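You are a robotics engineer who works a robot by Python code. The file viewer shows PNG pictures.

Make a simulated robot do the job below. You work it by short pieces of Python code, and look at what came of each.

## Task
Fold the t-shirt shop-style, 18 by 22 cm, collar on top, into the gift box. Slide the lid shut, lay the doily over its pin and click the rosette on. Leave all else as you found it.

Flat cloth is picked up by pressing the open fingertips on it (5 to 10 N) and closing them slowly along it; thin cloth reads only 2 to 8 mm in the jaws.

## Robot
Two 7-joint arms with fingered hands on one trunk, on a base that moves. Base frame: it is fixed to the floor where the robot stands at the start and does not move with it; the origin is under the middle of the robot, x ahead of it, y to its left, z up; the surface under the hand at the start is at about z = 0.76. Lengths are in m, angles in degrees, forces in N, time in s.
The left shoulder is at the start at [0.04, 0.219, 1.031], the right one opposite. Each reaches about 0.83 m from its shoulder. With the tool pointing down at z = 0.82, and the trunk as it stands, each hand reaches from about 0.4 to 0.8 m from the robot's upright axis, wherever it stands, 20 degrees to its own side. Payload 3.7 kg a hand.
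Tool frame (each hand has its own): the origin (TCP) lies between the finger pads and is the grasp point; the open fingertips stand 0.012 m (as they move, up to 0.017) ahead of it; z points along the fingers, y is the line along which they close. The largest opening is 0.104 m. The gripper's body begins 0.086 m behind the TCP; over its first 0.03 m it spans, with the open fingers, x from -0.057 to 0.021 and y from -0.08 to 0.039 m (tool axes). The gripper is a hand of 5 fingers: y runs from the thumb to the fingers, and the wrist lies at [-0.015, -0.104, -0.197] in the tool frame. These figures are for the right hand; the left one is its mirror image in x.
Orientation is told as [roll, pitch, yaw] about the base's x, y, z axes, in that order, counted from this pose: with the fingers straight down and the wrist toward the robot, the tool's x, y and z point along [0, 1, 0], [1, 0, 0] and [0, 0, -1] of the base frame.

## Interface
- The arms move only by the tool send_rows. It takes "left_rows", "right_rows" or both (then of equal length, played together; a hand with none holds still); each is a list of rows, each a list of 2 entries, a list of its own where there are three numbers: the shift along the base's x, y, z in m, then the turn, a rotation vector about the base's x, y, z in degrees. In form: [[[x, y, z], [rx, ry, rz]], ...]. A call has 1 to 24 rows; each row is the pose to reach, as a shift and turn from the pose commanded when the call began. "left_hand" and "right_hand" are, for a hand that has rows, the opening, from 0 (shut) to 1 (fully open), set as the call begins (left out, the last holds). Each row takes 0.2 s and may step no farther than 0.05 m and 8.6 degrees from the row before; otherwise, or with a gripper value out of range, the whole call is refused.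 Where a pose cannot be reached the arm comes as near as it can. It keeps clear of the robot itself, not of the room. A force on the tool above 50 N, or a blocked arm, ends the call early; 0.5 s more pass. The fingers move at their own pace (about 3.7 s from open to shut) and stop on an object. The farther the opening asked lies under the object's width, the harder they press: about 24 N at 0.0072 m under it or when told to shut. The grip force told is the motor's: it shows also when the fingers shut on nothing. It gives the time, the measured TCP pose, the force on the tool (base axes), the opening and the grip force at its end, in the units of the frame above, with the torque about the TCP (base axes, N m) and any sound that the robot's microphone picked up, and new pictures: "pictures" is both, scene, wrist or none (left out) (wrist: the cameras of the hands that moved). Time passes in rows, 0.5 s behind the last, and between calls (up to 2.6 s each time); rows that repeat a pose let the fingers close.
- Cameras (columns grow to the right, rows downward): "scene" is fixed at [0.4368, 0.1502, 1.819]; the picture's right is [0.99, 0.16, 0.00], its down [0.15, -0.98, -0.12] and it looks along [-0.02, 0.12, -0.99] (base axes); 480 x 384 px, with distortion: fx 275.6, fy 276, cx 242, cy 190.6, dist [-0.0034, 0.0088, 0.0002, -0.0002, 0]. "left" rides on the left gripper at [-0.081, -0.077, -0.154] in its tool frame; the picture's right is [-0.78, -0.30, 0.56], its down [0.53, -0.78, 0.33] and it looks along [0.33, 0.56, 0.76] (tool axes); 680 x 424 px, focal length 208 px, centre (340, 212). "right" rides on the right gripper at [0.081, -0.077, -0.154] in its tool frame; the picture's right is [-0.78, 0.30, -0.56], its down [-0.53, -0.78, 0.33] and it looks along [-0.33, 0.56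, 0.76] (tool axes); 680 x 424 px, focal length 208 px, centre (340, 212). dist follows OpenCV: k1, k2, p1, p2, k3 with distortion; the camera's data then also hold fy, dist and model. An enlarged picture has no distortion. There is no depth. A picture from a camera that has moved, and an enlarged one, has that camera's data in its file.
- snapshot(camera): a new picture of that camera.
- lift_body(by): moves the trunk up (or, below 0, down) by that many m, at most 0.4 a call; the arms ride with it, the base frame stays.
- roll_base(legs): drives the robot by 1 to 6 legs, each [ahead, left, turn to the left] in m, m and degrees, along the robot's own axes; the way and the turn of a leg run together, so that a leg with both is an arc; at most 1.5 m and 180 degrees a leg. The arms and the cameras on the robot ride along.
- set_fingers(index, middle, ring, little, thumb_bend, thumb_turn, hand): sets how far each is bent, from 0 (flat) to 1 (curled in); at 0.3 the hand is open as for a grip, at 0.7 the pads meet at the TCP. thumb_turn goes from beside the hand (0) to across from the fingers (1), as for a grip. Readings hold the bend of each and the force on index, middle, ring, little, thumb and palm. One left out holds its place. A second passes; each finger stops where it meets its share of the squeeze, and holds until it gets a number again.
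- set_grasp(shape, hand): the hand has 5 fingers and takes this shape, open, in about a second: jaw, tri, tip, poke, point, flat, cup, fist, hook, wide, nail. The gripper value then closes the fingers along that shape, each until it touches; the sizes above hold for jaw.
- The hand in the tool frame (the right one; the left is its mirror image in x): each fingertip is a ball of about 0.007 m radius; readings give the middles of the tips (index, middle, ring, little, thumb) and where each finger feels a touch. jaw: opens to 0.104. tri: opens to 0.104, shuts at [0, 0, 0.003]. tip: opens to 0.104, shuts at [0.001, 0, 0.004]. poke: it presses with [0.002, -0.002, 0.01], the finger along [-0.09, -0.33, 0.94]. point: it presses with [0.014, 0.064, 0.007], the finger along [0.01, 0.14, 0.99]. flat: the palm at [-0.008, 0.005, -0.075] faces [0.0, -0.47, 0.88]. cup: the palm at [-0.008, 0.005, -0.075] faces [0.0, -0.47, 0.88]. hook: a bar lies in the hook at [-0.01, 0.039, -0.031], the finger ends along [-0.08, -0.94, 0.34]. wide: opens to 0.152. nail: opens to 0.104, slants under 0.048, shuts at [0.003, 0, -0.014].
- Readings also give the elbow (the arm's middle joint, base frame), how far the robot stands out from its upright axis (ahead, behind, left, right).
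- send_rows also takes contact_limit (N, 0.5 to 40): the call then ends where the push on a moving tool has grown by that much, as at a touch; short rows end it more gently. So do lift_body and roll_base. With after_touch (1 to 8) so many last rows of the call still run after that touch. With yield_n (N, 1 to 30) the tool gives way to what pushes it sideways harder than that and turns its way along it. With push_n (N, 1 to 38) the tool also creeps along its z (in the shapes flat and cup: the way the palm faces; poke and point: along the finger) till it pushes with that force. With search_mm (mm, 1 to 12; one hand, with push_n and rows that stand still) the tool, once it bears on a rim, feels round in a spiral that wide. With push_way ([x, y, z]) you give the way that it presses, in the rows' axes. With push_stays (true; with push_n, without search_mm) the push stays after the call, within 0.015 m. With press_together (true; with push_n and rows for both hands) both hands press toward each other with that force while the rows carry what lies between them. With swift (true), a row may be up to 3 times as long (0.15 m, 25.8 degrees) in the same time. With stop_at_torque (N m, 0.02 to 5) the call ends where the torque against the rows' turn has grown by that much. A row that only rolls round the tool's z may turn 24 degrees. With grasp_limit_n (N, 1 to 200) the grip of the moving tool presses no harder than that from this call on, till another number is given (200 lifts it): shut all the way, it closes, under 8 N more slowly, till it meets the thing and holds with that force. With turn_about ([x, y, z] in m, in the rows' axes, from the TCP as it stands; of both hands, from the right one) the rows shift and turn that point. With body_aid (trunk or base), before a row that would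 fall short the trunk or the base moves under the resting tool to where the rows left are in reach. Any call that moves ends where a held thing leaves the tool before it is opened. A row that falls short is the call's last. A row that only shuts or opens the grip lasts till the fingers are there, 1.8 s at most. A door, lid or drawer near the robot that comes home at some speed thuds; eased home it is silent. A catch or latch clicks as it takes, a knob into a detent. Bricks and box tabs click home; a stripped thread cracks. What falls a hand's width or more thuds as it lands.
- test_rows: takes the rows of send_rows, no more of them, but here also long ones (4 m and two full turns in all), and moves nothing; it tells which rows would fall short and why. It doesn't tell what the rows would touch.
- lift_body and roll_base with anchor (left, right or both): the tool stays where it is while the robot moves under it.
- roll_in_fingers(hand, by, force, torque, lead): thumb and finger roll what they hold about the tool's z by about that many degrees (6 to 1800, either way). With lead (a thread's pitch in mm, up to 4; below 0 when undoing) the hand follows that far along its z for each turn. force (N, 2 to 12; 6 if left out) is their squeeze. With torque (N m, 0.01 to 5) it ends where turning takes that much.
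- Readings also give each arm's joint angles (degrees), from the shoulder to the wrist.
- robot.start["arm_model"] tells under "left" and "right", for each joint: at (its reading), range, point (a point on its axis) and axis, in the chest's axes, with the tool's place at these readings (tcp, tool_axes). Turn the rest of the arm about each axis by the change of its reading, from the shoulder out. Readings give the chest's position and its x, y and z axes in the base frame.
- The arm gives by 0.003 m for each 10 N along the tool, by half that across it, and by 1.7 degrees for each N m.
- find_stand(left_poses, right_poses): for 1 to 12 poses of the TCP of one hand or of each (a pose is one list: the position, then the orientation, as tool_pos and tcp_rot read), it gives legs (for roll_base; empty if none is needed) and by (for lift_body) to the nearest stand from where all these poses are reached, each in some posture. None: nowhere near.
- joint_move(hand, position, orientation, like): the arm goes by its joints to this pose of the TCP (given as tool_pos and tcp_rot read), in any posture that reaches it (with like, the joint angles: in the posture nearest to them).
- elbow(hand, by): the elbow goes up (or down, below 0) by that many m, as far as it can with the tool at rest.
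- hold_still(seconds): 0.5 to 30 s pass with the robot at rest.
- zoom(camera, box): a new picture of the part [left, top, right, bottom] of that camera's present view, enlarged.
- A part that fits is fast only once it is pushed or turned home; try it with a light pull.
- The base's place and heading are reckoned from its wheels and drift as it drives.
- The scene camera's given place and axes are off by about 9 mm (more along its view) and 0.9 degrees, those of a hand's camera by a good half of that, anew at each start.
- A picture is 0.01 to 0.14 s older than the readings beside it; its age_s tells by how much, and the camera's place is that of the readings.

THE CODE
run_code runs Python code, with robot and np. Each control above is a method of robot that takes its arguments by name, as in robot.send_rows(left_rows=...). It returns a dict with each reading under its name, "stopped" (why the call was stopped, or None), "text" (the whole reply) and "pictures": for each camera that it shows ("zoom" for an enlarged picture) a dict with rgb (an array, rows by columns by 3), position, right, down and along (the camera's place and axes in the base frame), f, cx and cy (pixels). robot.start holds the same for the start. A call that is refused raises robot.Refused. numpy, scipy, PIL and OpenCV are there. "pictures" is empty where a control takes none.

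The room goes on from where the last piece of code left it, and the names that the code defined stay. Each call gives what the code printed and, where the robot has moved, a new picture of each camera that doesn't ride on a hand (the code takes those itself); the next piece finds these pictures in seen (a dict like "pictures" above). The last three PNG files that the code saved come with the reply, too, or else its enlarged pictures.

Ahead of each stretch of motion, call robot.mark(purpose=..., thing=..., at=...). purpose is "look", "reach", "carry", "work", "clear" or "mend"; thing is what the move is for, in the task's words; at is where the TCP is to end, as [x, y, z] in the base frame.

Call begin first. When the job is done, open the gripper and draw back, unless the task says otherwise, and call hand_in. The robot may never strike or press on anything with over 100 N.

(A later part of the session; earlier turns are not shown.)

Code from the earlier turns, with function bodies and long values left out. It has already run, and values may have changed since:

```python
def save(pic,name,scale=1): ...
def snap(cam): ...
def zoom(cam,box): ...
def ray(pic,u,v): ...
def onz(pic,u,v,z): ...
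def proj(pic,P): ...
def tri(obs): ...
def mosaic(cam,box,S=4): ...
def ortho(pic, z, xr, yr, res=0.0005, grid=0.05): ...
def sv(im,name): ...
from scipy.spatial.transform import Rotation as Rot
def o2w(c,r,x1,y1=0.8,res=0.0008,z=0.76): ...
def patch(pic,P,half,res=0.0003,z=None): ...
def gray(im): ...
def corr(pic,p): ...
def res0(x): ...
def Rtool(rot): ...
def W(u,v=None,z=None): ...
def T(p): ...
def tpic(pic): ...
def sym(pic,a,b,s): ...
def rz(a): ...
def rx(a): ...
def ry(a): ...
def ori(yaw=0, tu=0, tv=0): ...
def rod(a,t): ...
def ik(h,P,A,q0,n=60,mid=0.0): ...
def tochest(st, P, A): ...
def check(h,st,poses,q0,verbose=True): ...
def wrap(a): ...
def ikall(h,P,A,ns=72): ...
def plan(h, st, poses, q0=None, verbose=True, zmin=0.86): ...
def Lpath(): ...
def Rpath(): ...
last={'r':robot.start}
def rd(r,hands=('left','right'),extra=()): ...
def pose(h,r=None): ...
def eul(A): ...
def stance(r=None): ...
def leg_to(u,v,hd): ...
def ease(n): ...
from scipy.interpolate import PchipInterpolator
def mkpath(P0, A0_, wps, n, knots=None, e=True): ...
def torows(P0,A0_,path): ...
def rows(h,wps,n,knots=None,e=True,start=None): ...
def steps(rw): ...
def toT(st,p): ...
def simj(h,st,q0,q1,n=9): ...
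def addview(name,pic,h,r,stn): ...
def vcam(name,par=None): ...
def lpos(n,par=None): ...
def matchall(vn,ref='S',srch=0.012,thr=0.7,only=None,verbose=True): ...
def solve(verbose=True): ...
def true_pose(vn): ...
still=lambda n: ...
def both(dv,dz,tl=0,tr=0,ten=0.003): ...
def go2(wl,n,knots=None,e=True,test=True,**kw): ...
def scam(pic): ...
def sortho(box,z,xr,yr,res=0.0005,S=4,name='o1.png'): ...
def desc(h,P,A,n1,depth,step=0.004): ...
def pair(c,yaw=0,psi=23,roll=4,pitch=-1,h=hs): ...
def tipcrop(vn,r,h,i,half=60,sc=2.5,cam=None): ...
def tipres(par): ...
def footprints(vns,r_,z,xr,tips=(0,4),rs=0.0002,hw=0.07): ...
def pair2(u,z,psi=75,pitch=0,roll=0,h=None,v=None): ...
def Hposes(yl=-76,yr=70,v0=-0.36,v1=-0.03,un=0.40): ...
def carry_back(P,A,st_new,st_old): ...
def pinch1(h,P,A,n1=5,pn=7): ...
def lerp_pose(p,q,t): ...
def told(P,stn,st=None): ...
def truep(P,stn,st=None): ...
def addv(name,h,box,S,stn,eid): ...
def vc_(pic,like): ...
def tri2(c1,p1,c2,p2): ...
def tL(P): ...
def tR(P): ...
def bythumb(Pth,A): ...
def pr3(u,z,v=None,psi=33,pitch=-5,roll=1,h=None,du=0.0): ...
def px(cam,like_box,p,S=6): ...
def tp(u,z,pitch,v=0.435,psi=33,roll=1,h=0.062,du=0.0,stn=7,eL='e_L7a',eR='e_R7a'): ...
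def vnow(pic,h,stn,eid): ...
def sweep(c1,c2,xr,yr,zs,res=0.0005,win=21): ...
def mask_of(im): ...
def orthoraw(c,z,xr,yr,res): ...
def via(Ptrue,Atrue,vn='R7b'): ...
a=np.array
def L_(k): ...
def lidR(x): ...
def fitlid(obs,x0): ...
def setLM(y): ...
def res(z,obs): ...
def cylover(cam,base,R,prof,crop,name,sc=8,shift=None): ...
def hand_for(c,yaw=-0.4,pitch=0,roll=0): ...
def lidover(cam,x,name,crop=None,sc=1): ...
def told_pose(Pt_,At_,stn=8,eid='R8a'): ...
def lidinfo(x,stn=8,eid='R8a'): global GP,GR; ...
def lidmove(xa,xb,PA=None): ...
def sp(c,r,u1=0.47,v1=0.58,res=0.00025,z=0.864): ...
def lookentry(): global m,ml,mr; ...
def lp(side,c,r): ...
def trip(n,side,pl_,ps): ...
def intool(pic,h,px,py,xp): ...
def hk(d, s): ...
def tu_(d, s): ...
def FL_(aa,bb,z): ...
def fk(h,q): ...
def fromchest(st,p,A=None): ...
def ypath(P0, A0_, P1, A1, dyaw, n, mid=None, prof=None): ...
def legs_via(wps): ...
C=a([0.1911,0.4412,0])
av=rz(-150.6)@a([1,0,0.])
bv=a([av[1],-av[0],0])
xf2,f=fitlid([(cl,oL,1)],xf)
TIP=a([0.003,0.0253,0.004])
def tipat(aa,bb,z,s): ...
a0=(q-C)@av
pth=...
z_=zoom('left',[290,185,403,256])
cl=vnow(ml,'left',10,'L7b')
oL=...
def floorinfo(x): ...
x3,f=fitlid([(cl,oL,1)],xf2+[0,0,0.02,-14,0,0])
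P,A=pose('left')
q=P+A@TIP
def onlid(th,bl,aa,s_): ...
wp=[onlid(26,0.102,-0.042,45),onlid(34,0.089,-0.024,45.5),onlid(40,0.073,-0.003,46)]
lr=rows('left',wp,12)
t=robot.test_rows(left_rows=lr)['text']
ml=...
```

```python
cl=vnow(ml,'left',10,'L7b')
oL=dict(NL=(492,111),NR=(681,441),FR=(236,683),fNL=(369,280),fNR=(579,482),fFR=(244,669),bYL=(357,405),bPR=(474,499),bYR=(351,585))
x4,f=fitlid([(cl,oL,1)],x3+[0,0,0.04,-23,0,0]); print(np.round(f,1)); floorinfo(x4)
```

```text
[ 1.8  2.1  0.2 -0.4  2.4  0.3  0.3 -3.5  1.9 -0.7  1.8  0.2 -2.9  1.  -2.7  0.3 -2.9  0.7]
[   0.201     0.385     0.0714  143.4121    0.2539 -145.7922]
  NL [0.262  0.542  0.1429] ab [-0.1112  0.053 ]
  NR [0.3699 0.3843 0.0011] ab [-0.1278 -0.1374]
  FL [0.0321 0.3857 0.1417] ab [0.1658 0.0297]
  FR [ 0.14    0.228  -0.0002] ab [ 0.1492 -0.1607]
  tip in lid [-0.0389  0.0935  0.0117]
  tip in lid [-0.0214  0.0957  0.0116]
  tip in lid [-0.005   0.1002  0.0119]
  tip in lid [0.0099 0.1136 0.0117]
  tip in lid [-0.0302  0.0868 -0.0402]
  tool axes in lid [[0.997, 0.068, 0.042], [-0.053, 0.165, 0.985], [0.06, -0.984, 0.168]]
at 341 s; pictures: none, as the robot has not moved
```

```python
av=rz(-145.8)@a([1,0,0.]); bv=a([av[1],-av[0],0]); C=a([0.255,0.306,0])+0.1225*bv
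P,A=pose('left'); q=P+A@TIP; print((q-C)@av,(q-C)@bv,q[2]); print(onlid(36.6,0.0946,-0.030,46)[0],P)
wp=[onlid(48,0.094,-0.029,52),onlid(58,0.090,-0.024,61),onlid(61,0.072,-0.003,66)]
lr=rows('left',wp,14,knots=[0,0.3,0.62,1]); print(steps(lr)); t=robot.test_rows(left_rows=lr)['text']; print(t)
o=plan('left',stance(),[(P,A)]+wp,q0=a(last['r']['left_joint angles']),zmin=0)
if 'every row is in reach' in t:
    robot.mark(purpose='mend',thing='lid',at=W(wp[-1][0]).round(3).tolist())
    r=rd(robot.send_rows(left_rows=lr),hands=('left',),extra=('touch',))
    ml=mosaic('left',[270,100,610,424],3); sv(ml['rgb'],'l.png')
```

```text
-0.028989065236370397 0.05526742032172954 0.11920931261761147
[0.1914 0.4583 0.1427] [0.1894 0.4574 0.1396]
(np.float64(0.012), np.float64(2.8))
every row is in reach
left fingertips at the last pose, as now bent (base frame): [[0.084, 0.439, 0.164], [0.074, 0.425, 0.164], [0.062, 0.413, 0.167], [0.046, 0.406, 0.177], [0.116, 0.405, 0.185]]
l [0.189 0.457 0.14 ] [-15  14   8  84  21 -67 138] mg 34 el [-0.11  0.59  0.46] wr_ch [ 0.25  0.35 -0.41]
l [0.207 0.433 0.173] [ -8   6  13  89   8 -81 141] mg 28 el [-0.1   0.54  0.45] wr_ch [ 0.29  0.32 -0.37]
l [0.222 0.402 0.19 ] [  1   3   9  85  -2 -93 144] mg 21 el [-0.07  0.5   0.45] wr_ch [ 0.35  0.29 -0.35]
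l [0.216 0.374 0.178] [  5   0   6  78  -7 -95 148] mg 20 el [-0.05  0.47  0.45] wr_ch [ 0.38  0.25 -0.36]
t 346.0 stopped None
  left uvz [0.216  0.3744 0.1776] rot [0.2, 24.2, 141.1] F [-0.8  0.5 -0.1] M [ 0.03 -0.07 -0.01] w 0.0361 g 0.1 ff [0.2, 0.5, 0.3, 0.0, 0.0, 0.0]
     q [5.6, 12.6, -10.3, 79.0, 9.5, -94.7, 161.4] el [-0.02   0.525  0.458]
     touch None
  > left joints allow a turn about the tool's z of: [270.0, -130.0]
at 347 s; pictures: scene, l.png
```

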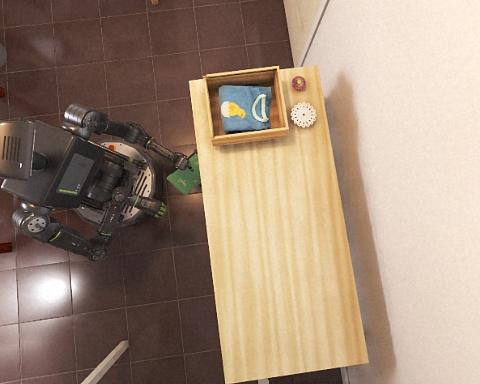

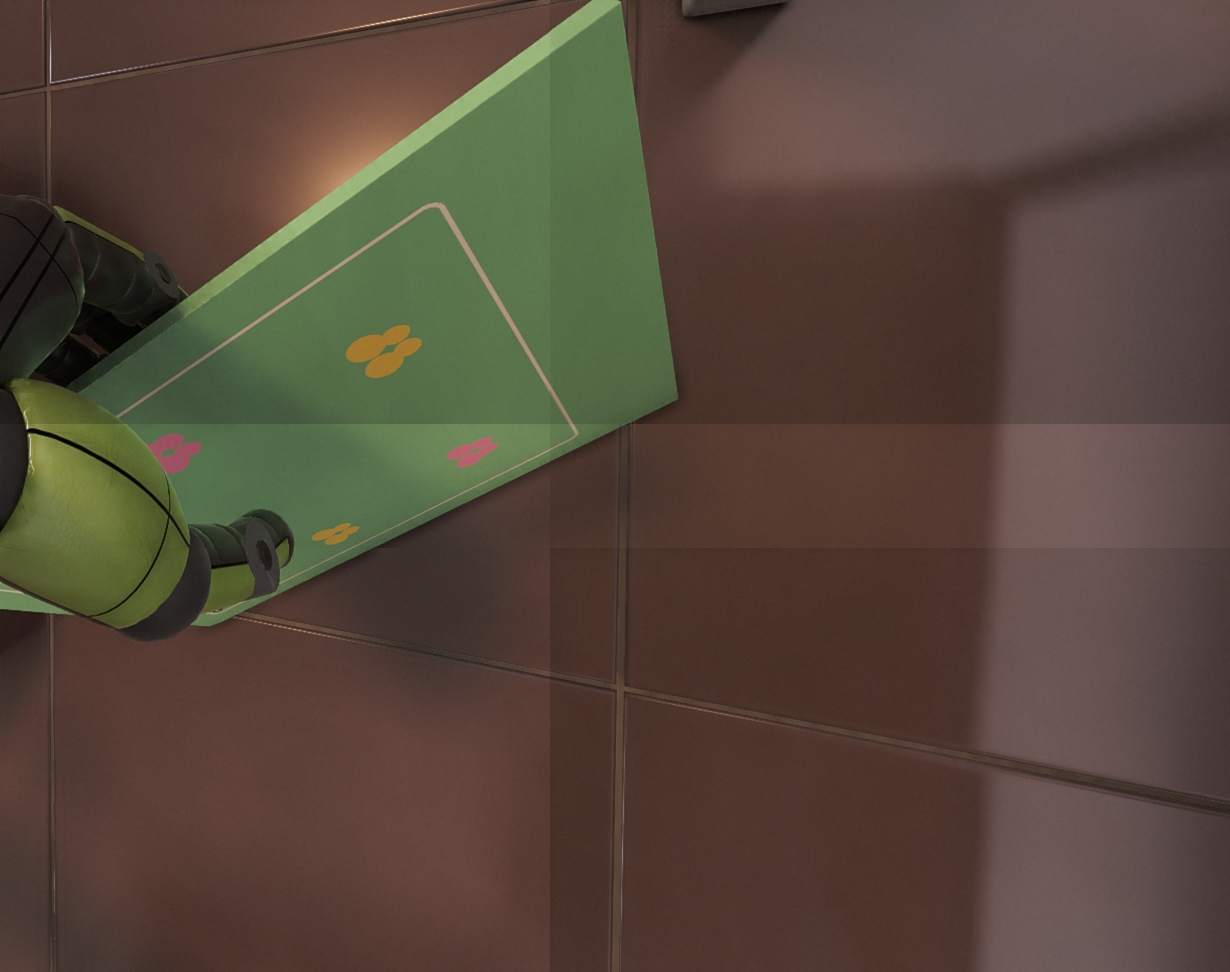

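```python
cl=vnow(ml,'left',10,'L7b')
oL=dict(NL=(621,6),NR=(678,399),fNL=(436,205),fNR=(577,435),bYL=(390,349),bPR=(474,451),bYR=(338,534),bPL=(168,452))
x5,f=fitlid([(cl,oL,1)],x4+[0,0,0.03,-24,0,0]); print(np.round(f,1)); floorinfo(x5)
```

```text
[ 0.2  1.7  1.2 -1.2  1.5 -3.1  1.1  0.5 -4.   0.7 -0.6 -0.1 -1.7  0.2  1.8  1.2]
[   0.2218    0.3505    0.1025  118.2454    0.2191 -146.0805]
  NL [0.3053 0.4746 0.2079] ab [-0.1364 -0.0114]
  NR [ 0.3689  0.3816 -0.0018] ab [-0.1366 -0.124 ]
  FL [0.0746 0.3194 0.2068] ab [ 0.1416 -0.01  ]
  FR [ 0.1382  0.2264 -0.0028] ab [ 0.1414 -0.1226]
  tip in lid [-0.0147  0.0742  0.0102]
  tip in lid [0.0027 0.0747 0.0104]
  tip in lid [0.0192 0.0791 0.0107]
  tip in lid [0.0348 0.0915 0.0111]
  tip in lid [-0.0094  0.0724 -0.0409]
  tool axes in lid [[1.0, 0.005, -0.006], [0.005, 0.071, 0.997], [0.005, -0.997, 0.071]]
at 347 s; pictures: none, as the robot has not moved
```

```python
P,A=pose('left')
robot.mark(purpose='mend',thing='lid',at=W(P).round(3).tolist())
r=rd(robot.send_rows(left_rows=[[[0,0,0],[0,0,0]]]*2,left_hand=0.0),hands=('left',),extra=('fingertips','touch'))
st=stance()
def hang(yawy,s_=90):  # yawy: table direction of the finger side
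    return hk(-(rz(yawy)@a([1,0,0.])),s_)
yb=np.degrees(np.arctan2(bv[1],bv[0])); print(yb)
wp=[(P+[0,0,0.035]+0.008*bv,hang(yb,70)),(a([0.17,0.47,0.29]),hang(yb-12,80)),(a([0.11,0.54,0.36]),hang(yb-40,88))]
lr=rows('left',wp,14,knots=[0,0.22,0.62,1]); print(steps(lr)); t=robot.test_rows(left_rows=lr)['text']; print(t)
o=plan('left',st,[(P,A)]+wp,q0=a(last['r']['left_joint angles']),zmin=0)
ml=mosaic('left',[270,100,610,424],3); sv(ml['rgb'],'l.png')
```

```text
t 349.0 stopped None
  left uvz [0.216  0.3743 0.1772] rot [0.1, 24.2, 141.0] F [-0.8 -0.4  0.1] M [ 0.06 -0.1  -0.02] w 0.0085 g 23.4 ff [11.5, 4.2, 2.6, 0.0, 17.7, 0.0]
     q [5.6, 12.5, -10.4, 78.9, 9.4, -94.6, 161.4] el [-0.02   0.525  0.458]
     fingertips [[-0.0051, 0.0154, 0.003], [0.0117, 0.0136, 0.0029], [0.027, 0.0119, 0.0002], [0.0431, 0.0133, -0.0123], [-0.001, -0.0008, 0.0005]]
     touch [[-0.0051, 0.0097, 0.0027], [0.0101, 0.009, 0.0023], [0.027, 0.0073, 0.0003], None, [-0.0013, 0.0049, 0.0015]]
  > left joints allow a turn about the tool's z of: [270.0, -130.0]
124.2
(np.float64(0.032), np.float64(5.8))
left hand would fall short: row 8, 9, 10, 11, 12 (row 8: joint 6, 7 at its end (1 is at the shoulder); short by 0.011 m and 1.0 degrees; another posture of the arm reaches the last pose; with body_aid the robot looks for a place from which the rows are in reach)
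left fingertips at the last pose, as now bent (base frame): [[-0.051, 0.564, 0.357], [-0.066, 0.56, 0.357], [-0.082, 0.555, 0.36], [-0.098, 0.553, 0.372], [-0.052, 0.548, 0.359]]
l [0.216 0.374 0.178] [  47   41  -97   79 -115   63   21] mg 49 el [0.16 0.57 0.59] wr_ch [ 0.38  0.25 -0.36]
l [0.212 0.381 0.213] [  51   44  -97   84 -112   71   22] mg 44 el [0.17 0.58 0.61] wr_ch [ 0.38  0.25 -0.33]
l [0.17 0.47 0.29] [  62   58 -109  107 -111   81   19] mg 33 el [0.17 0.64 0.67] wr_ch [ 0.33  0.28 -0.26]
l [0.11 0.54 0.36] [  64   71 -115  134 -129   98    9] mg 10 el [0.14 0.69 0.7 ] wr_ch [ 0.22  0.27 -0.2 ]
at 350 s; pictures: scene, l.png
```

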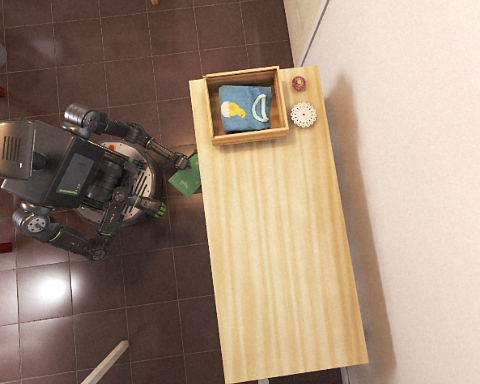

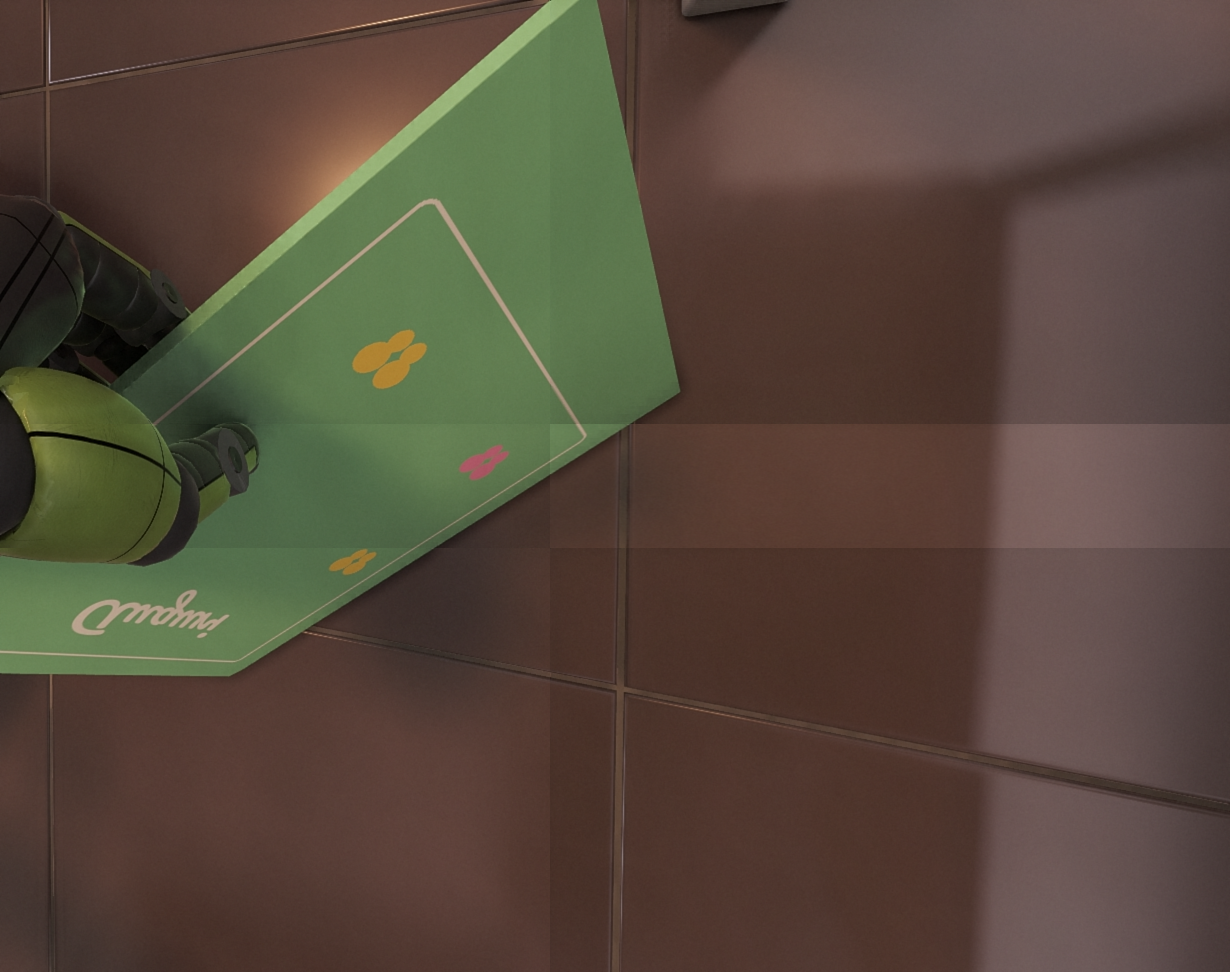

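```python
P,A=pose('left')
wp=[(P+[0,0,0.03]+0.012*bv,hang(yb-2,68)),(a([0.175,0.46,0.23]),hang(yb-12,72)),(a([0.135,0.53,0.235]),hang(yb-28,78))]
lr=rows('left',wp,12,knots=[0,0.28,0.64,1]); print(steps(lr)); t=robot.test_rows(left_rows=lr)['text']; print(t)
if 'every row is in reach' in t:
    robot.mark(purpose='mend',thing='lid',at=W(wp[-1][0]).round(3).tolist())
    r=rd(robot.send_rows(left_rows=lr),hands=('left',),extra=('fingertips',))
    ml=mosaic('left',[270,60,610,384],3); sv(ml['rgb'],'l.png')
```

```text
(np.float64(0.029), np.float64(4.1))
every row is in reach
left fingertips at the last pose, as now bent (base frame): [[-0.026, 0.561, 0.229], [-0.04, 0.554, 0.23], [-0.055, 0.546, 0.233], [-0.071, 0.543, 0.244], [-0.025, 0.546, 0.234]]
t 354.6 stopped None
  left uvz [0.1351 0.5307 0.2353] rot [0.1, 11.8, 113.4] F [-0.3 -0.4 -2.1] M [ 0.05 -0.05  0.  ] w 0.008 g 23.4 ff [12.3, 3.9, 1.9, 0.0, 17.6, 0.1]
     q [-19.3, 33.5, -10.0, 109.2, 12.8, -103.0, 144.0] el [-0.071  0.676  0.507]
     fingertips [[-0.0076, 0.0145, 0.0036], [0.0098, 0.0135, 0.0028], [0.0271, 0.0113, 0.0011], [0.0431, 0.0133, -0.0123], [-0.001, -0.0008, 0.0005]]
  > left joints allow a turn about the tool's z of: [130.0, -40.0]
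at 355 s; pictures: scene, l.png
```

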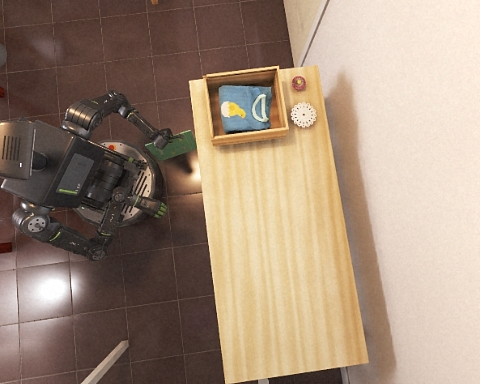

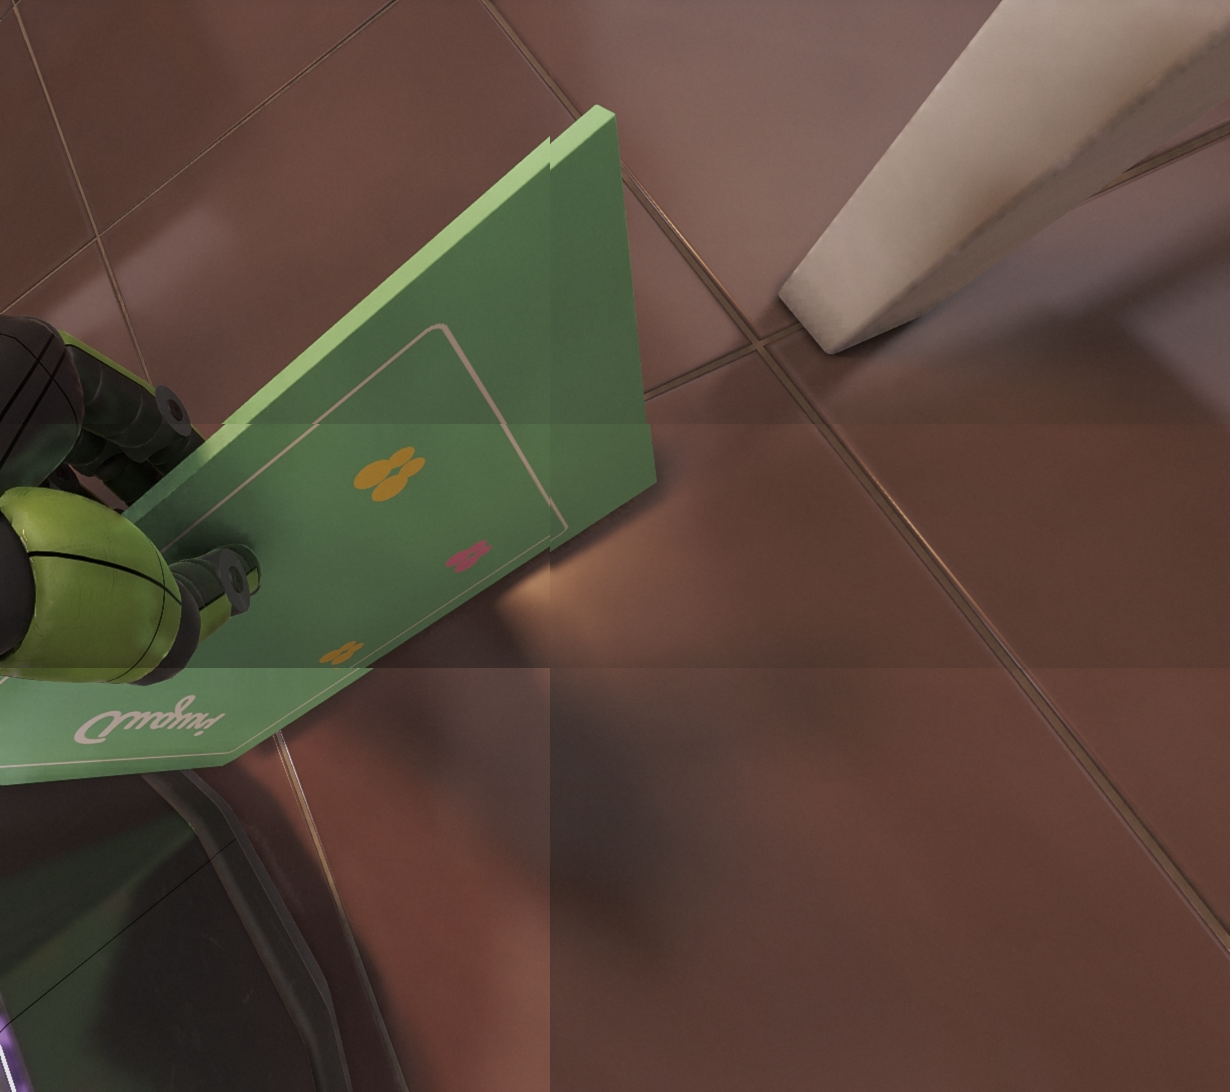

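```python
P,A=pose('left')
robot.mark(purpose='mend',thing='lid',at=W(P+[0,0,0.335]).round(3).tolist())
r=rd(robot.lift_body(by=0.335)); st=stance(); print(st)
def cf(p,A_): return fromchest(st,a(p),A_)
print(tochest(st,*pose('left'))[0],tochest(st,*pose('right'))[0])
Lw=[cf([0.27,0.33,-0.47],hang(80,85)),cf([0.33,0.27,-0.39],hang(30,90)),cf([0.37,0.20,-0.32],hang(-20,95)),cf([0.38,0.14,-0.26],hang(-60,115)),cf([0.38,0.10,-0.22],hang(-83,150)),cf([0.38,0.085,-0.20],hang(-90,180))]
o=plan('left',st,[pose('left')]+Lw,q0=a(last['r']['left_joint angles']),zmin=0)
Rpre=cf([0.38,-0.17,-0.275],hk((0,1),-14)); PR,AR=pose('right')
print(np.degrees(Rot.from_matrix(Rpre[1]@AR.T).magnitude()),np.degrees(rz(-st[2])@Rot.from_matrix(Rpre[1]@AR.T).as_rotvec()))
o=plan('right',st,mkpath(PR,AR,[Rpre],6,None,False),q0=a(last['r']['right_joint angles']),zmin=0)
```

```text
t 359.8 stopped None
  left uvz [0.1352 0.5308 0.5689] rot [0.2, 11.8, 113.5] F [-0.5 -0.2 -2.2] M [ 0.06 -0.06 -0.01] w 0.008 g 24.0 ff [12.6, 3.3, 2.5, 0.1, 18.0, 0.0]
     q [-19.1, 33.9, -10.4, 109.3, 13.2, -103.1, 144.6] el [-0.069  0.678  0.842]
  right uvz [0.1072 0.1188 0.7679] rot [-7.3, -24.0, -5.0] F [ 0.2 -0.8 -0.7] M [ 0.02 -0.06  0.09] w 0.0 g 3.0 ff [0.0, 0.0, 0.0, 0.1, 0.1, 0.0]
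     q [30.4, 19.0, -77.0, 121.6, -25.8, -94.5, 65.7] el [-0.216 -0.041  0.837]
(np.float64(-0.2380642344556033), np.float64(0.3230374440727693), np.float64(-29.647852483671198), np.float64(1.0981))
[ 0.2216  0.3653 -0.5292] [ 0.4011 -0.0067 -0.3302]
l [0.135 0.531 0.569] [ -17   -1   18  109  -20 -100  106] mg 14 el [-0.16  0.53  0.79] wr_ch [ 0.25  0.31 -0.31]
l [0.16  0.476 0.628] [-20   2   5 121 -27 -93  73] mg 22 el [-0.17  0.55  0.79] wr_ch [ 0.24  0.25 -0.26]
l [0.182 0.394 0.708] [-18  10  -2 135 -12 -86  35] mg 9 el [-0.14  0.58  0.8 ] wr_ch [ 0.23  0.23 -0.19]
l [0.182 0.314 0.778] [ -6  17   1 137  26 -87  -4] mg 7 el [-0.06  0.58  0.8 ] wr_ch [ 0.26  0.26 -0.13]
l [0.161 0.257 0.838] [  1  21   7 128  70 -81 -37] mg 16 el [-0.02  0.58  0.81] wr_ch [ 0.3   0.3  -0.13]
l [0.142 0.222 0.878] [  5  18   5 105 113 -81 -70] mg 33 el [-0.01  0.56  0.8 ] wr_ch [ 0.37  0.32 -0.21]
l [0.134 0.209 0.898] [  8  10   1  86 136 -89 -86] mg 26 el [-0.02  0.51  0.79] wr_ch [ 0.4   0.28 -0.3 ]
150.20731110275943 [ 97.4505  99.9899 -55.3865]
r [0.091 0.097 0.777] [ 34  25 -67 127   1 -97  79] mg 16 el [-0.22 -0.08  0.86] wr_ch [ 0.26 -0.07 -0.14]
r [0.074 0.075 0.786] [ 30  31 -49 127  25 -93  86] mg 16 el [-0.26 -0.09  0.86] wr_ch [ 0.31 -0.13 -0.12]
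r [0.058 0.053 0.796] [ 26  38 -35 123  50 -87  92] mg 21 el [-0.29 -0.11  0.87] wr_ch [ 0.35 -0.2  -0.12]
r [0.041 0.031 0.805] [ 21  45 -28 115  75 -79  95] mg 29 el [-0.33 -0.13  0.89] wr_ch [ 0.37 -0.27 -0.14]
r [0.025 0.009 0.814] [ 15  50 -23 106  97 -73  95] mg 37 el [-0.37 -0.13  0.9 ] wr_ch [ 0.38 -0.34 -0.17]
r [ 0.008 -0.013  0.823] [  8  53 -20  99 118 -71  95] mg 43 el [-0.4  -0.13  0.9 ] wr_ch [ 0.36 -0.39 -0.22]
at 360 s; pictures: scene
```

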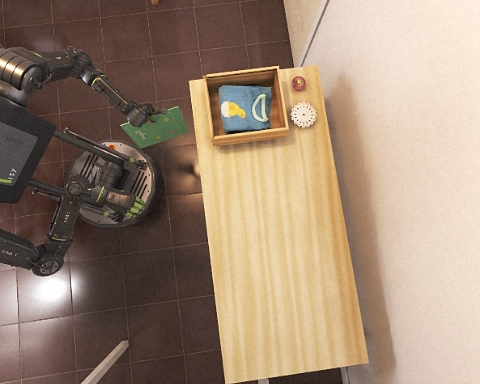

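```python
Lw=[cf([0.28,0.34,-0.48],hang(80,85)),cf([0.35,0.29,-0.42],hang(30,90)),cf([0.39,0.22,-0.35],hang(-20,95)),cf([0.39,0.15,-0.28],hang(-60,115)),cf([0.38,0.10,-0.23],hang(-83,150)),cf([0.38,0.085,-0.21],hang(-90,180))]
Lins=[cf([0.38,0.075,-0.22],hang(-90,172)),cf([0.38,0.075,-0.247],hang(-90,172)),cf([0.475,0.075,-0.247],hang(-90,172))]
Rw=[cf([0.38,-0.17,-0.285],hk((0,1),-14)),cf([0.38,-0.075,-0.265],hk((0,1),-14)),cf([0.38,-0.075,-0.22],hk((0,1),8)),cf([0.38,-0.075,-0.247],hk((0,1),8)),cf([0.475,-0.075,-0.247],hk((0,1),8))]
PL,AL=pose('left')
o=plan('left',st,[(PL,AL)]+Lw+Lins,q0=a(last['r']['left_joint angles']),zmin=0)
o=plan('right',st,mkpath(PR,AR,[Rw[0]],4,None,False)+Rw[1:],q0=a(last['r']['right_joint angles']),zmin=0)
def dense(start,wps,n,ein=True,eout=True):
    # constant-rate path through waypoints (slerp), smoothed ends
    K=[start]+list(wps); d=[max(np.linalg.norm(K[i+1][0]-K[i][0])/0.04,np.degrees(Rot.from_matrix(K[i+1][1]@K[i][1].T).magnitude())/8)+1e-6 for i in range(len(K)-1)]
    kn=np.r_[0,np.cumsum(d)]/np.sum(d); w_=np.ones(n)
    if ein: w_[:3]*=[0.3,0.6,0.85]
    if eout: w_[-3:]*=[0.85,0.6,0.3]
    s=np.clip(np.cumsum(w_)/w_.sum(),0,1)
    from scipy.spatial.transform import Slerp
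    Rs=Slerp(kn,Rot.from_matrix(a([k[1] for k in K])))(s).as_matrix(); Ps=PchipInterpolator(kn,a([k[0] for k in K]))(s)
    return list(zip(Ps,Rs))
lp_=dense((PL,AL),Lw+Lins,24,False,False); rp_=dense((PR,AR),[Rw[0]],10,False,False)+[Rw[0]]*9+Rw[1:]+[Rw[-1]]
print(robot.test_rows(left_rows=torows(PL,AL,lp_),right_rows=torows(PR,AR,rp_))['text'])
```

```text
l [0.135 0.531 0.569] [ -17   -1   18  109  -20 -100  106] mg 14 el [-0.16  0.53  0.79] wr_ch [ 0.25  0.31 -0.31]
l [0.173 0.48  0.618] [-18   3   6 118 -26 -91  73] mg 23 el [-0.16  0.55  0.79] wr_ch [ 0.25  0.26 -0.27]
l [0.21  0.402 0.678] [-16  11   1 127 -10 -79  35] mg 17 el [-0.13  0.58  0.79] wr_ch [ 0.25  0.25 -0.22]
l [0.21  0.321 0.748] [ -6  18   3 129  28 -80  -8] mg 14 el [-0.06  0.59  0.8 ] wr_ch [ 0.28  0.28 -0.16]
l [0.175 0.26  0.818] [  0  22   7 123  72 -79 -42] mg 20 el [-0.02  0.59  0.81] wr_ch [ 0.31  0.31 -0.15]
l [0.142 0.222 0.868] [  5  18   5 103 113 -81 -72] mg 33 el [-0.01  0.56  0.8 ] wr_ch [ 0.37  0.32 -0.22]
l [0.134 0.209 0.888] [  8  10   1  84 136 -90 -87] mg 24 el [-0.02  0.51  0.79] wr_ch [ 0.4   0.28 -0.31]
l [0.129 0.2   0.878] [  8  13  -2  88 132 -86 -86] mg 28 el [-0.01  0.52  0.8 ] wr_ch [ 0.4   0.28 -0.3 ]
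l [0.129 0.2   0.851] [  8  16  -7  82 136 -87 -93] mg 28 el [0.   0.53 0.8 ] wr_ch [ 0.4   0.28 -0.32]
l [0.212 0.153 0.851] [  29   16  -17   55  141  -91 -100] mg 23 el [0.09 0.48 0.84] wr_ch [ 0.49  0.28 -0.32]
r [0.082 0.086 0.779] [ 32  28 -58 128  13 -95  83] mg 16 el [-0.24 -0.09  0.86] wr_ch [ 0.29 -0.1  -0.13]
r [0.058 0.053 0.791] [ 25  38 -35 122  50 -86  91] mg 21 el [-0.3  -0.11  0.87] wr_ch [ 0.35 -0.2  -0.12]
r [0.033 0.02  0.802] [ 16  44 -21 110  83 -79  94] mg 34 el [-0.35 -0.12  0.88] wr_ch [ 0.38 -0.31 -0.16]
r [ 0.008 -0.013  0.813] [  6  49 -16  98 115 -74  95] mg 40 el [-0.39 -0.11  0.89] wr_ch [ 0.36 -0.39 -0.23]
r [0.055 0.07  0.833] [ 11  41 -24 107 103 -67 110] mg 36 el [-0.36 -0.1   0.86] wr_ch [ 0.36 -0.29 -0.21]
r [0.055 0.07  0.878] [ 30  48 -34 120  90 -76 139] mg 23 el [-0.32 -0.15  0.92] wr_ch [ 0.36 -0.26 -0.09]
r [0.055 0.07  0.851] [ 31  51 -40 118  90 -70 136] mg 25 el [-0.33 -0.15  0.92] wr_ch [ 0.36 -0.26 -0.12]
r [0.138 0.023 0.851] [ 46  43 -49  96  96 -72 126] mg 43 el [-0.25 -0.16  0.94] wr_ch [ 0.46 -0.26 -0.12]
Traceback (most recent call last):
  File "code161", line 17, in <module>
    lp_=dense((PL,AL),Lw+Lins,24,False,False); rp_=dense((PR,AR),[Rw[0]],10,False,False)+[Rw[0]]*9+Rw[1:]+[Rw[-1]]
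  File "code161", line 15, in dense
    Rs=Slerp(kn,Rot.from_matrix(a([k[1] for k in K])))(s).as_matrix(); Ps=PchipInterpolator(kn,a([k[0] for k in K]))(s)
       ~~~~~~~~~~~~~~~~~~~~~~~~~~~~~~~~~~~~~~~~~~~~~~~^^^
ValueError: Interpolation times must be within the range [0.0, 0.9999999999999998], both inclusive.
at 360 s; pictures: none, as the robot has not moved
```

```python
from scipy.spatial.transform import Slerp
def dense(start,wps,n,ein=True,eout=True):
    K=[start]+list(wps); d=[max(np.linalg.norm(K[i+1][0]-K[i][0])/0.04,np.degrees(Rot.from_matrix(K[i+1][1]@K[i][1].T).magnitude())/8)+1e-6 for i in range(len(K)-1)]
    kn=np.r_[0,np.cumsum(d)]/np.sum(d); kn[-1]=1; w_=np.ones(n)
    if ein: w_[:3]*=[0.3,0.6,0.85]
    if eout: w_[-3:]*=[0.85,0.6,0.3]
    s=np.clip(np.cumsum(w_)/w_.sum(),0,1)
    Rs=Slerp(kn,Rot.from_matrix(a([k[1] for k in K])))(s).as_matrix(); Ps=PchipInterpolator(kn,a([k[0] for k in K]))(s)
    return list(zip(Ps,Rs))
lp_=dense((PL,AL),Lw+Lins,24,False,False); rp_=dense((PR,AR),[Rw[0]],10,False,False)+[Rw[0]]*9+Rw[1:]+[Rw[-1]]
try: print(robot.test_rows(left_rows=torows(PL,AL,lp_),right_rows=torows(PR,AR,rp_))['text'])
except robot.Refused as e: print(e)
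l1=torows(PL,AL,dense((PL,AL),Lw[:3],24)); r1=torows(PR,AR,dense((PR,AR),Rw[:1],24)); print(steps(l1),steps(r1))
print(robot.test_rows(left_rows=l1,right_rows=r1)['text'])
```

```text
left hand would fall short: row 15 (row 15: joint 6, 7 at its end (1 is at the shoulder); short by 0.018 m and 213.0 degrees; another posture of the arm reaches the last pose; with body_aid the robot looks for a place from which the rows are in reach)
left fingertips at the last pose, as now bent (base frame): [[0.151, 0.203, 0.866], [0.167, 0.2, 0.865], [0.184, 0.199, 0.863], [0.202, 0.207, 0.867], [0.156, 0.206, 0.852]]
right fingertips at the last pose, as now bent (base frame): [[0.133, 0.064, 0.848], [0.116, 0.066, 0.848], [0.1, 0.067, 0.847], [0.081, 0.059, 0.847], [0.126, 0.065, 0.857]]
(np.float64(0.015), np.float64(6.8)) (np.float64(0.008), np.float64(7.0))
every row is in reach
left fingertips at the last pose, as now bent (base frame): [[0.116, 0.355, 0.747], [0.123, 0.369, 0.747], [0.131, 0.385, 0.75], [0.14, 0.397, 0.762], [0.106, 0.366, 0.748]]
right fingertips at the last pose, as now bent (base frame): [[0.019, -0.007, 0.811], [0.002, -0.004, 0.811], [-0.014, -0.003, 0.809], [-0.032, -0.011, 0.804], [0.012, -0.009, 0.82]]
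at 362 s; pictures: scene
```

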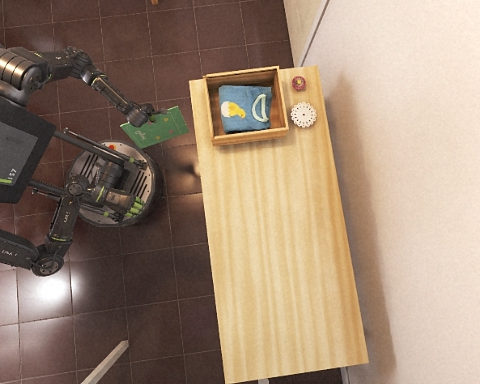

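```python
Lw=[cf([0.265,0.33,-0.49],hang(80,85)),cf([0.315,0.27,-0.44],hang(30,90)),cf([0.345,0.19,-0.38],hang(-20,95)),cf([0.365,0.13,-0.30],hang(-60,115)),cf([0.38,0.095,-0.235],hang(-83,150)),cf([0.38,0.085,-0.21],hang(-90,180))]
LIDT=a([[x_,0.007,z_] for x_ in(-0.13,0.148) for z_ in(-0.043,0.195)]+[[-0.11,-0.1,-0.165],[0.015,-0.14,-0.2]])
for p,A_ in dense((PL,AL),Lw,14,False,False):
    pts=p+LIDT@A_.T; ch_=a([tochest(st,q_,A_)[0] for q_ in pts[:4]])
    print(np.round(p,2),'umax %.3f'%pts[:,0].max(),'chest xmin %.3f ymin %.3f zmin %.3f'%(ch_[:,0].min(),ch_[:,1].min(),pts[:4,2].min()))
o=plan('left',st,[(PL,AL)]+Lw,q0=a(last['r']['left_joint angles']),zmin=0)
l1=torows(PL,AL,dense((PL,AL),Lw[:3],24,True,False)); r1=torows(PR,AR,dense((PR,AR),Rw[:1],24)); print(steps(l1),steps(r1))
print(robot.test_rows(left_rows=l1,right_rows=r1)['text'])
```

```text
[0.14 0.51 0.58] umax 0.274 chest xmin 0.093 ymin 0.287 zmin 0.389
[0.15 0.49 0.6 ] umax 0.270 chest xmin 0.109 ymin 0.321 zmin 0.405
[0.16 0.47 0.62] umax 0.251 chest xmin 0.134 ymin 0.269 zmin 0.421
[0.17 0.44 0.64] umax 0.221 chest xmin 0.181 ymin 0.216 zmin 0.439
[0.17 0.41 0.66] umax 0.183 chest xmin 0.239 ymin 0.167 zmin 0.460
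[0.17 0.37 0.68] umax 0.219 chest xmin 0.297 ymin 0.120 zmin 0.480
[0.16 0.34 0.7 ] umax 0.260 chest xmin 0.330 ymin 0.081 zmin 0.503
[0.15 0.31 0.72] umax 0.289 chest xmin 0.297 ymin 0.052 zmin 0.530
[0.15 0.28 0.76] umax 0.302 chest xmin 0.269 ymin 0.016 zmin 0.567
[0.14 0.26 0.79] umax 0.295 chest xmin 0.249 ymin -0.009 zmin 0.616
[0.14 0.24 0.83] umax 0.292 chest xmin 0.244 ymin -0.052 zmin 0.672
[0.14 0.22 0.85] umax 0.290 chest xmin 0.246 ymin -0.085 zmin 0.744
[0.14 0.21 0.87] umax 0.288 chest xmin 0.248 ymin -0.106 zmin 0.819
[0.13 0.21 0.89] umax 0.284 chest xmin 0.250 ymin -0.110 zmin 0.895
l [0.135 0.531 0.569] [ -17   -1   18  109  -20 -100  106] mg 14 el [-0.16  0.53  0.79] wr_ch [ 0.25  0.31 -0.31]
l [0.155 0.479 0.608] [-21   2   5 118 -27 -89  75] mg 25 el [-0.17  0.55  0.8 ] wr_ch [ 0.24  0.25 -0.28]
l [0.169 0.402 0.658] [-24   9  -2 128 -15 -74  38] mg 15 el [-0.17  0.59  0.81] wr_ch [ 0.22  0.23 -0.24]
l [0.156 0.318 0.718] [-17  15  -1 134  21 -73  -7] mg 10 el [-0.12  0.6   0.8 ] wr_ch [ 0.24  0.25 -0.19]
l [0.143 0.255 0.798] [ -6  19   5 127  68 -76 -44] mg 17 el [-0.05  0.59  0.8 ] wr_ch [ 0.29  0.29 -0.17]
l [0.139 0.218 0.863] [  5  17   4 103 112 -81 -73] mg 33 el [-0.01  0.55  0.8 ] wr_ch [ 0.37  0.32 -0.23]
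l [0.134 0.209 0.888] [  8  10   1  84 136 -90 -87] mg 24 el [-0.02  0.51  0.79] wr_ch [ 0.4   0.28 -0.31]
(np.float64(0.014), np.float64(6.5)) (np.float64(0.008), np.float64(7.0))
every row is in reach
left fingertips at the last pose, as now bent (base frame): [[0.065, 0.336, 0.717], [0.073, 0.35, 0.717], [0.081, 0.364, 0.719], [0.089, 0.377, 0.732], [0.055, 0.347, 0.718]]
right fingertips at the last pose, as now bent (base frame): [[0.019, -0.007, 0.811], [0.002, -0.004, 0.811], [-0.014, -0.003, 0.809], [-0.032, -0.011, 0.804], [0.012, -0.009, 0.82]]
at 364 s; pictures: scene
```

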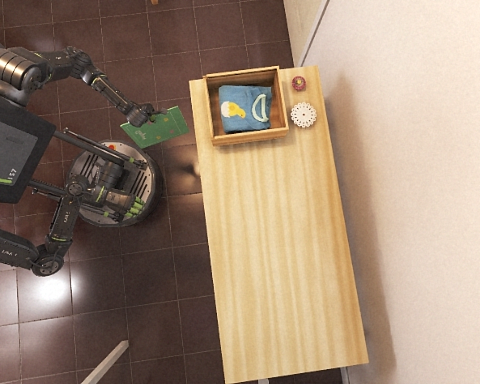

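```python
l1=torows(PL,AL,dense((PL,AL),Lw[:3],24,True,True)); print(steps(l1))
robot.mark(purpose='mend',thing='lid',at=W(Lw[-1][0]).round(3).tolist())
r=rd(robot.send_rows(left_rows=l1,right_rows=r1,right_hand=0.6),extra=('fingertips',))
ml=mosaic('left',[270,60,610,384],3); sv(ml['rgb'],'l.png')
PL,AL=pose('left')
l2=torows(PL,AL,dense((PL,AL),Lw[3:],22)); print(steps(l2)); print(robot.test_rows(left_rows=l2)['text'])
```

```text
(np.float64(0.015), np.float64(6.8))
t 370.0 stopped None
  left uvz [0.1552 0.3164 0.7193] rot [0.0, -4.9, -32.7] F [-0.3  0.1 -2. ] M [ 0.03 -0.01  0.02] w 0.0083 g 23.8 ff [12.7, 3.5, 2.2, 0.0, 18.2, 0.1]
     q [12.6, 63.1, -52.2, 134.1, 12.5, -55.7, 53.4] el [0.081 0.709 0.948]
     fingertips [[-0.0045, 0.0144, 0.0028], [0.0103, 0.0131, 0.0028], [0.0269, 0.0124, 0.0015], [0.0431, 0.0133, -0.0123], [-0.001, -0.0008, 0.0005]]
  right uvz [ 0.0085 -0.0132  0.8133] rot [-179.8, 76.0, 77.5] F [ 0.5 -2.4 -1.9] M [ 0.31 -0.17  0.27] w 0.0623 g 0.0 ff [0.0, 0.0, 0.1, 0.1, 0.1, 0.1]
     q [3.5, 26.0, 7.2, 97.5, 94.2, -98.1, 101.2] el [-0.35  -0.03   0.817]
     fingertips [[0.0053, 0.0375, 0.0039], [-0.0113, 0.0391, 0.0039], [-0.0277, 0.0394, -0.0005], [-0.0421, 0.0412, -0.0115], [-0.0001, -0.0389, 0.0029]]
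  > left joints allow a turn about the tool's z of: [270.0, -100.0]
  > right joints allow a turn about the tool's z of: [80.0, -180.0]
(np.float64(0.014), np.float64(6.0))
every row is in reach
left fingertips at the last pose, as now bent (base frame): [[0.062, 0.237, 0.902], [0.077, 0.233, 0.901], [0.093, 0.232, 0.9], [0.112, 0.241, 0.901], [0.066, 0.238, 0.888]]
at 370 s; pictures: scene, l.png
```

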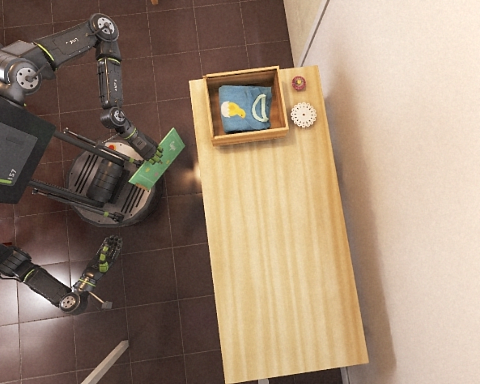

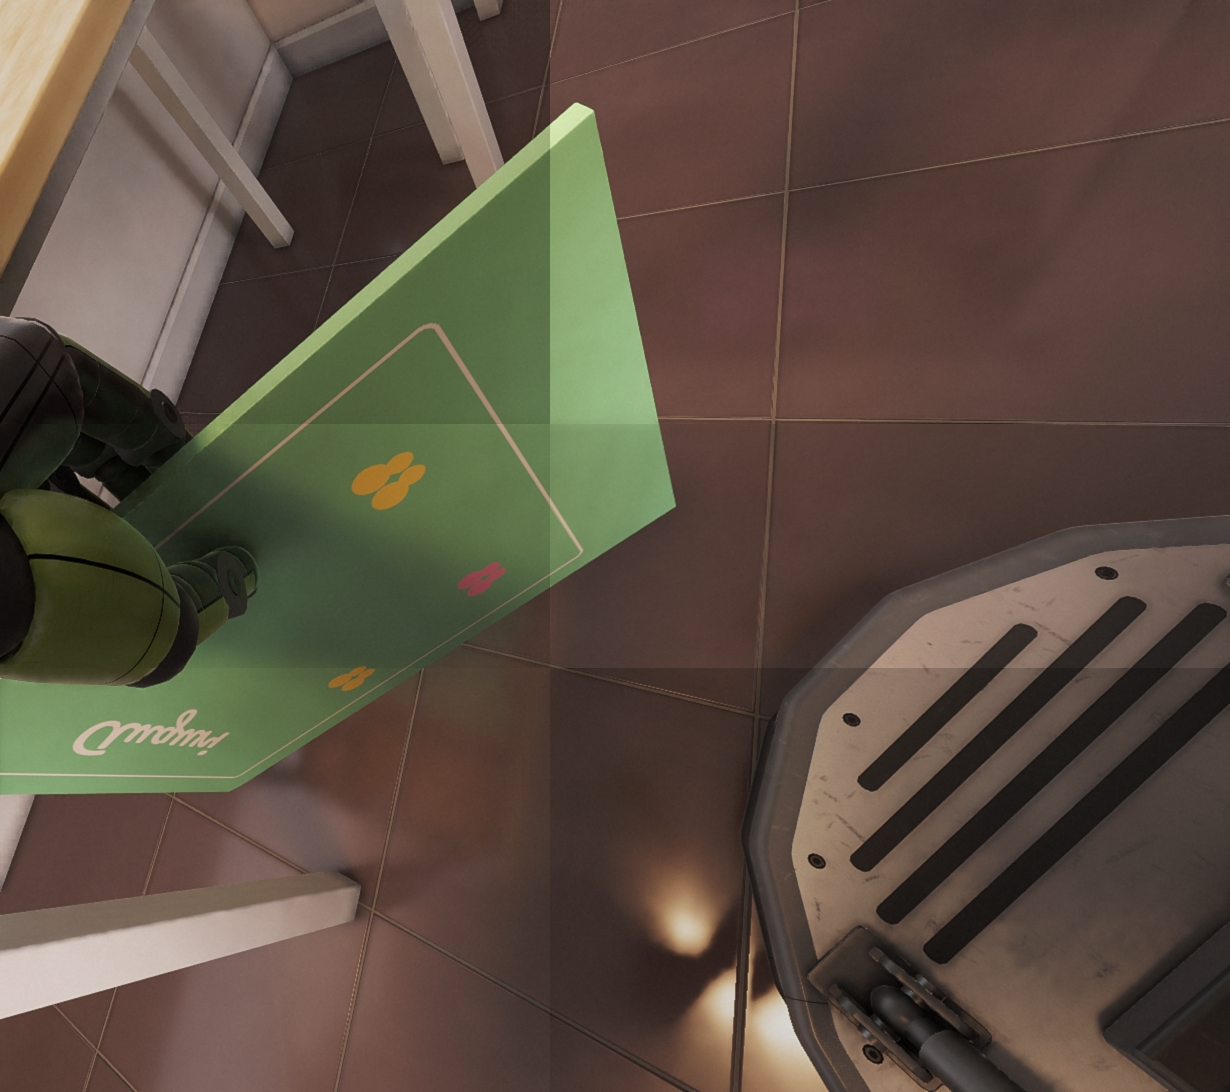

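```python
r=rd(robot.send_rows(left_rows=l2),extra=('fingertips',))
ml=mosaic('left',[270,60,610,384],3); sv(ml['rgb'],'l.png')
pr=snap('right'); save(pr,'r.png',2)
```

```text
t 375.7 stopped None
  left uvz [0.1335 0.209  0.8885] rot [162.2, -89.9, 95.0] F [-0.6  0.2 -2.1] M [ 0.17 -0.05  0.08] w 0.008 g 24.0 ff [15.5, 3.0, 1.7, 1.3, 23.4, 0.0]
     q [8.5, 19.3, -11.1, 84.5, 147.9, -83.6, -95.6] el [0.009 0.549 0.806]
     fingertips [[-0.0079, 0.015, 0.003], [0.0095, 0.0135, 0.0027], [0.0282, 0.0125, -0.0011], [0.0421, 0.013, -0.0129], [-0.0022, 0.0003, 0.001]]
  right uvz [ 0.0092 -0.0138  0.813 ] rot [-179.7, 76.0, 77.6] F [ 0.4 -2.4 -1.9] M [ 0.31 -0.17  0.27] w 0.0623 g 0.0 ff [0.0, 0.1, 0.0, 0.0, 0.0, 0.0]
     q [3.6, 26.0, 7.1, 97.3, 94.1, -98.0, 101.1] el [-0.35  -0.03   0.818]
     fingertips [[0.0053, 0.0375, 0.0039], [-0.0113, 0.0391, 0.0039], [-0.0277, 0.0394, -0.0005], [-0.0421, 0.0412, -0.0115], [-0.0001, -0.0389, 0.0029]]
  > left joints allow a turn about the tool's z of: [100.0, -110.0]
at 376 s; pictures: scene, l.png, r.png
```

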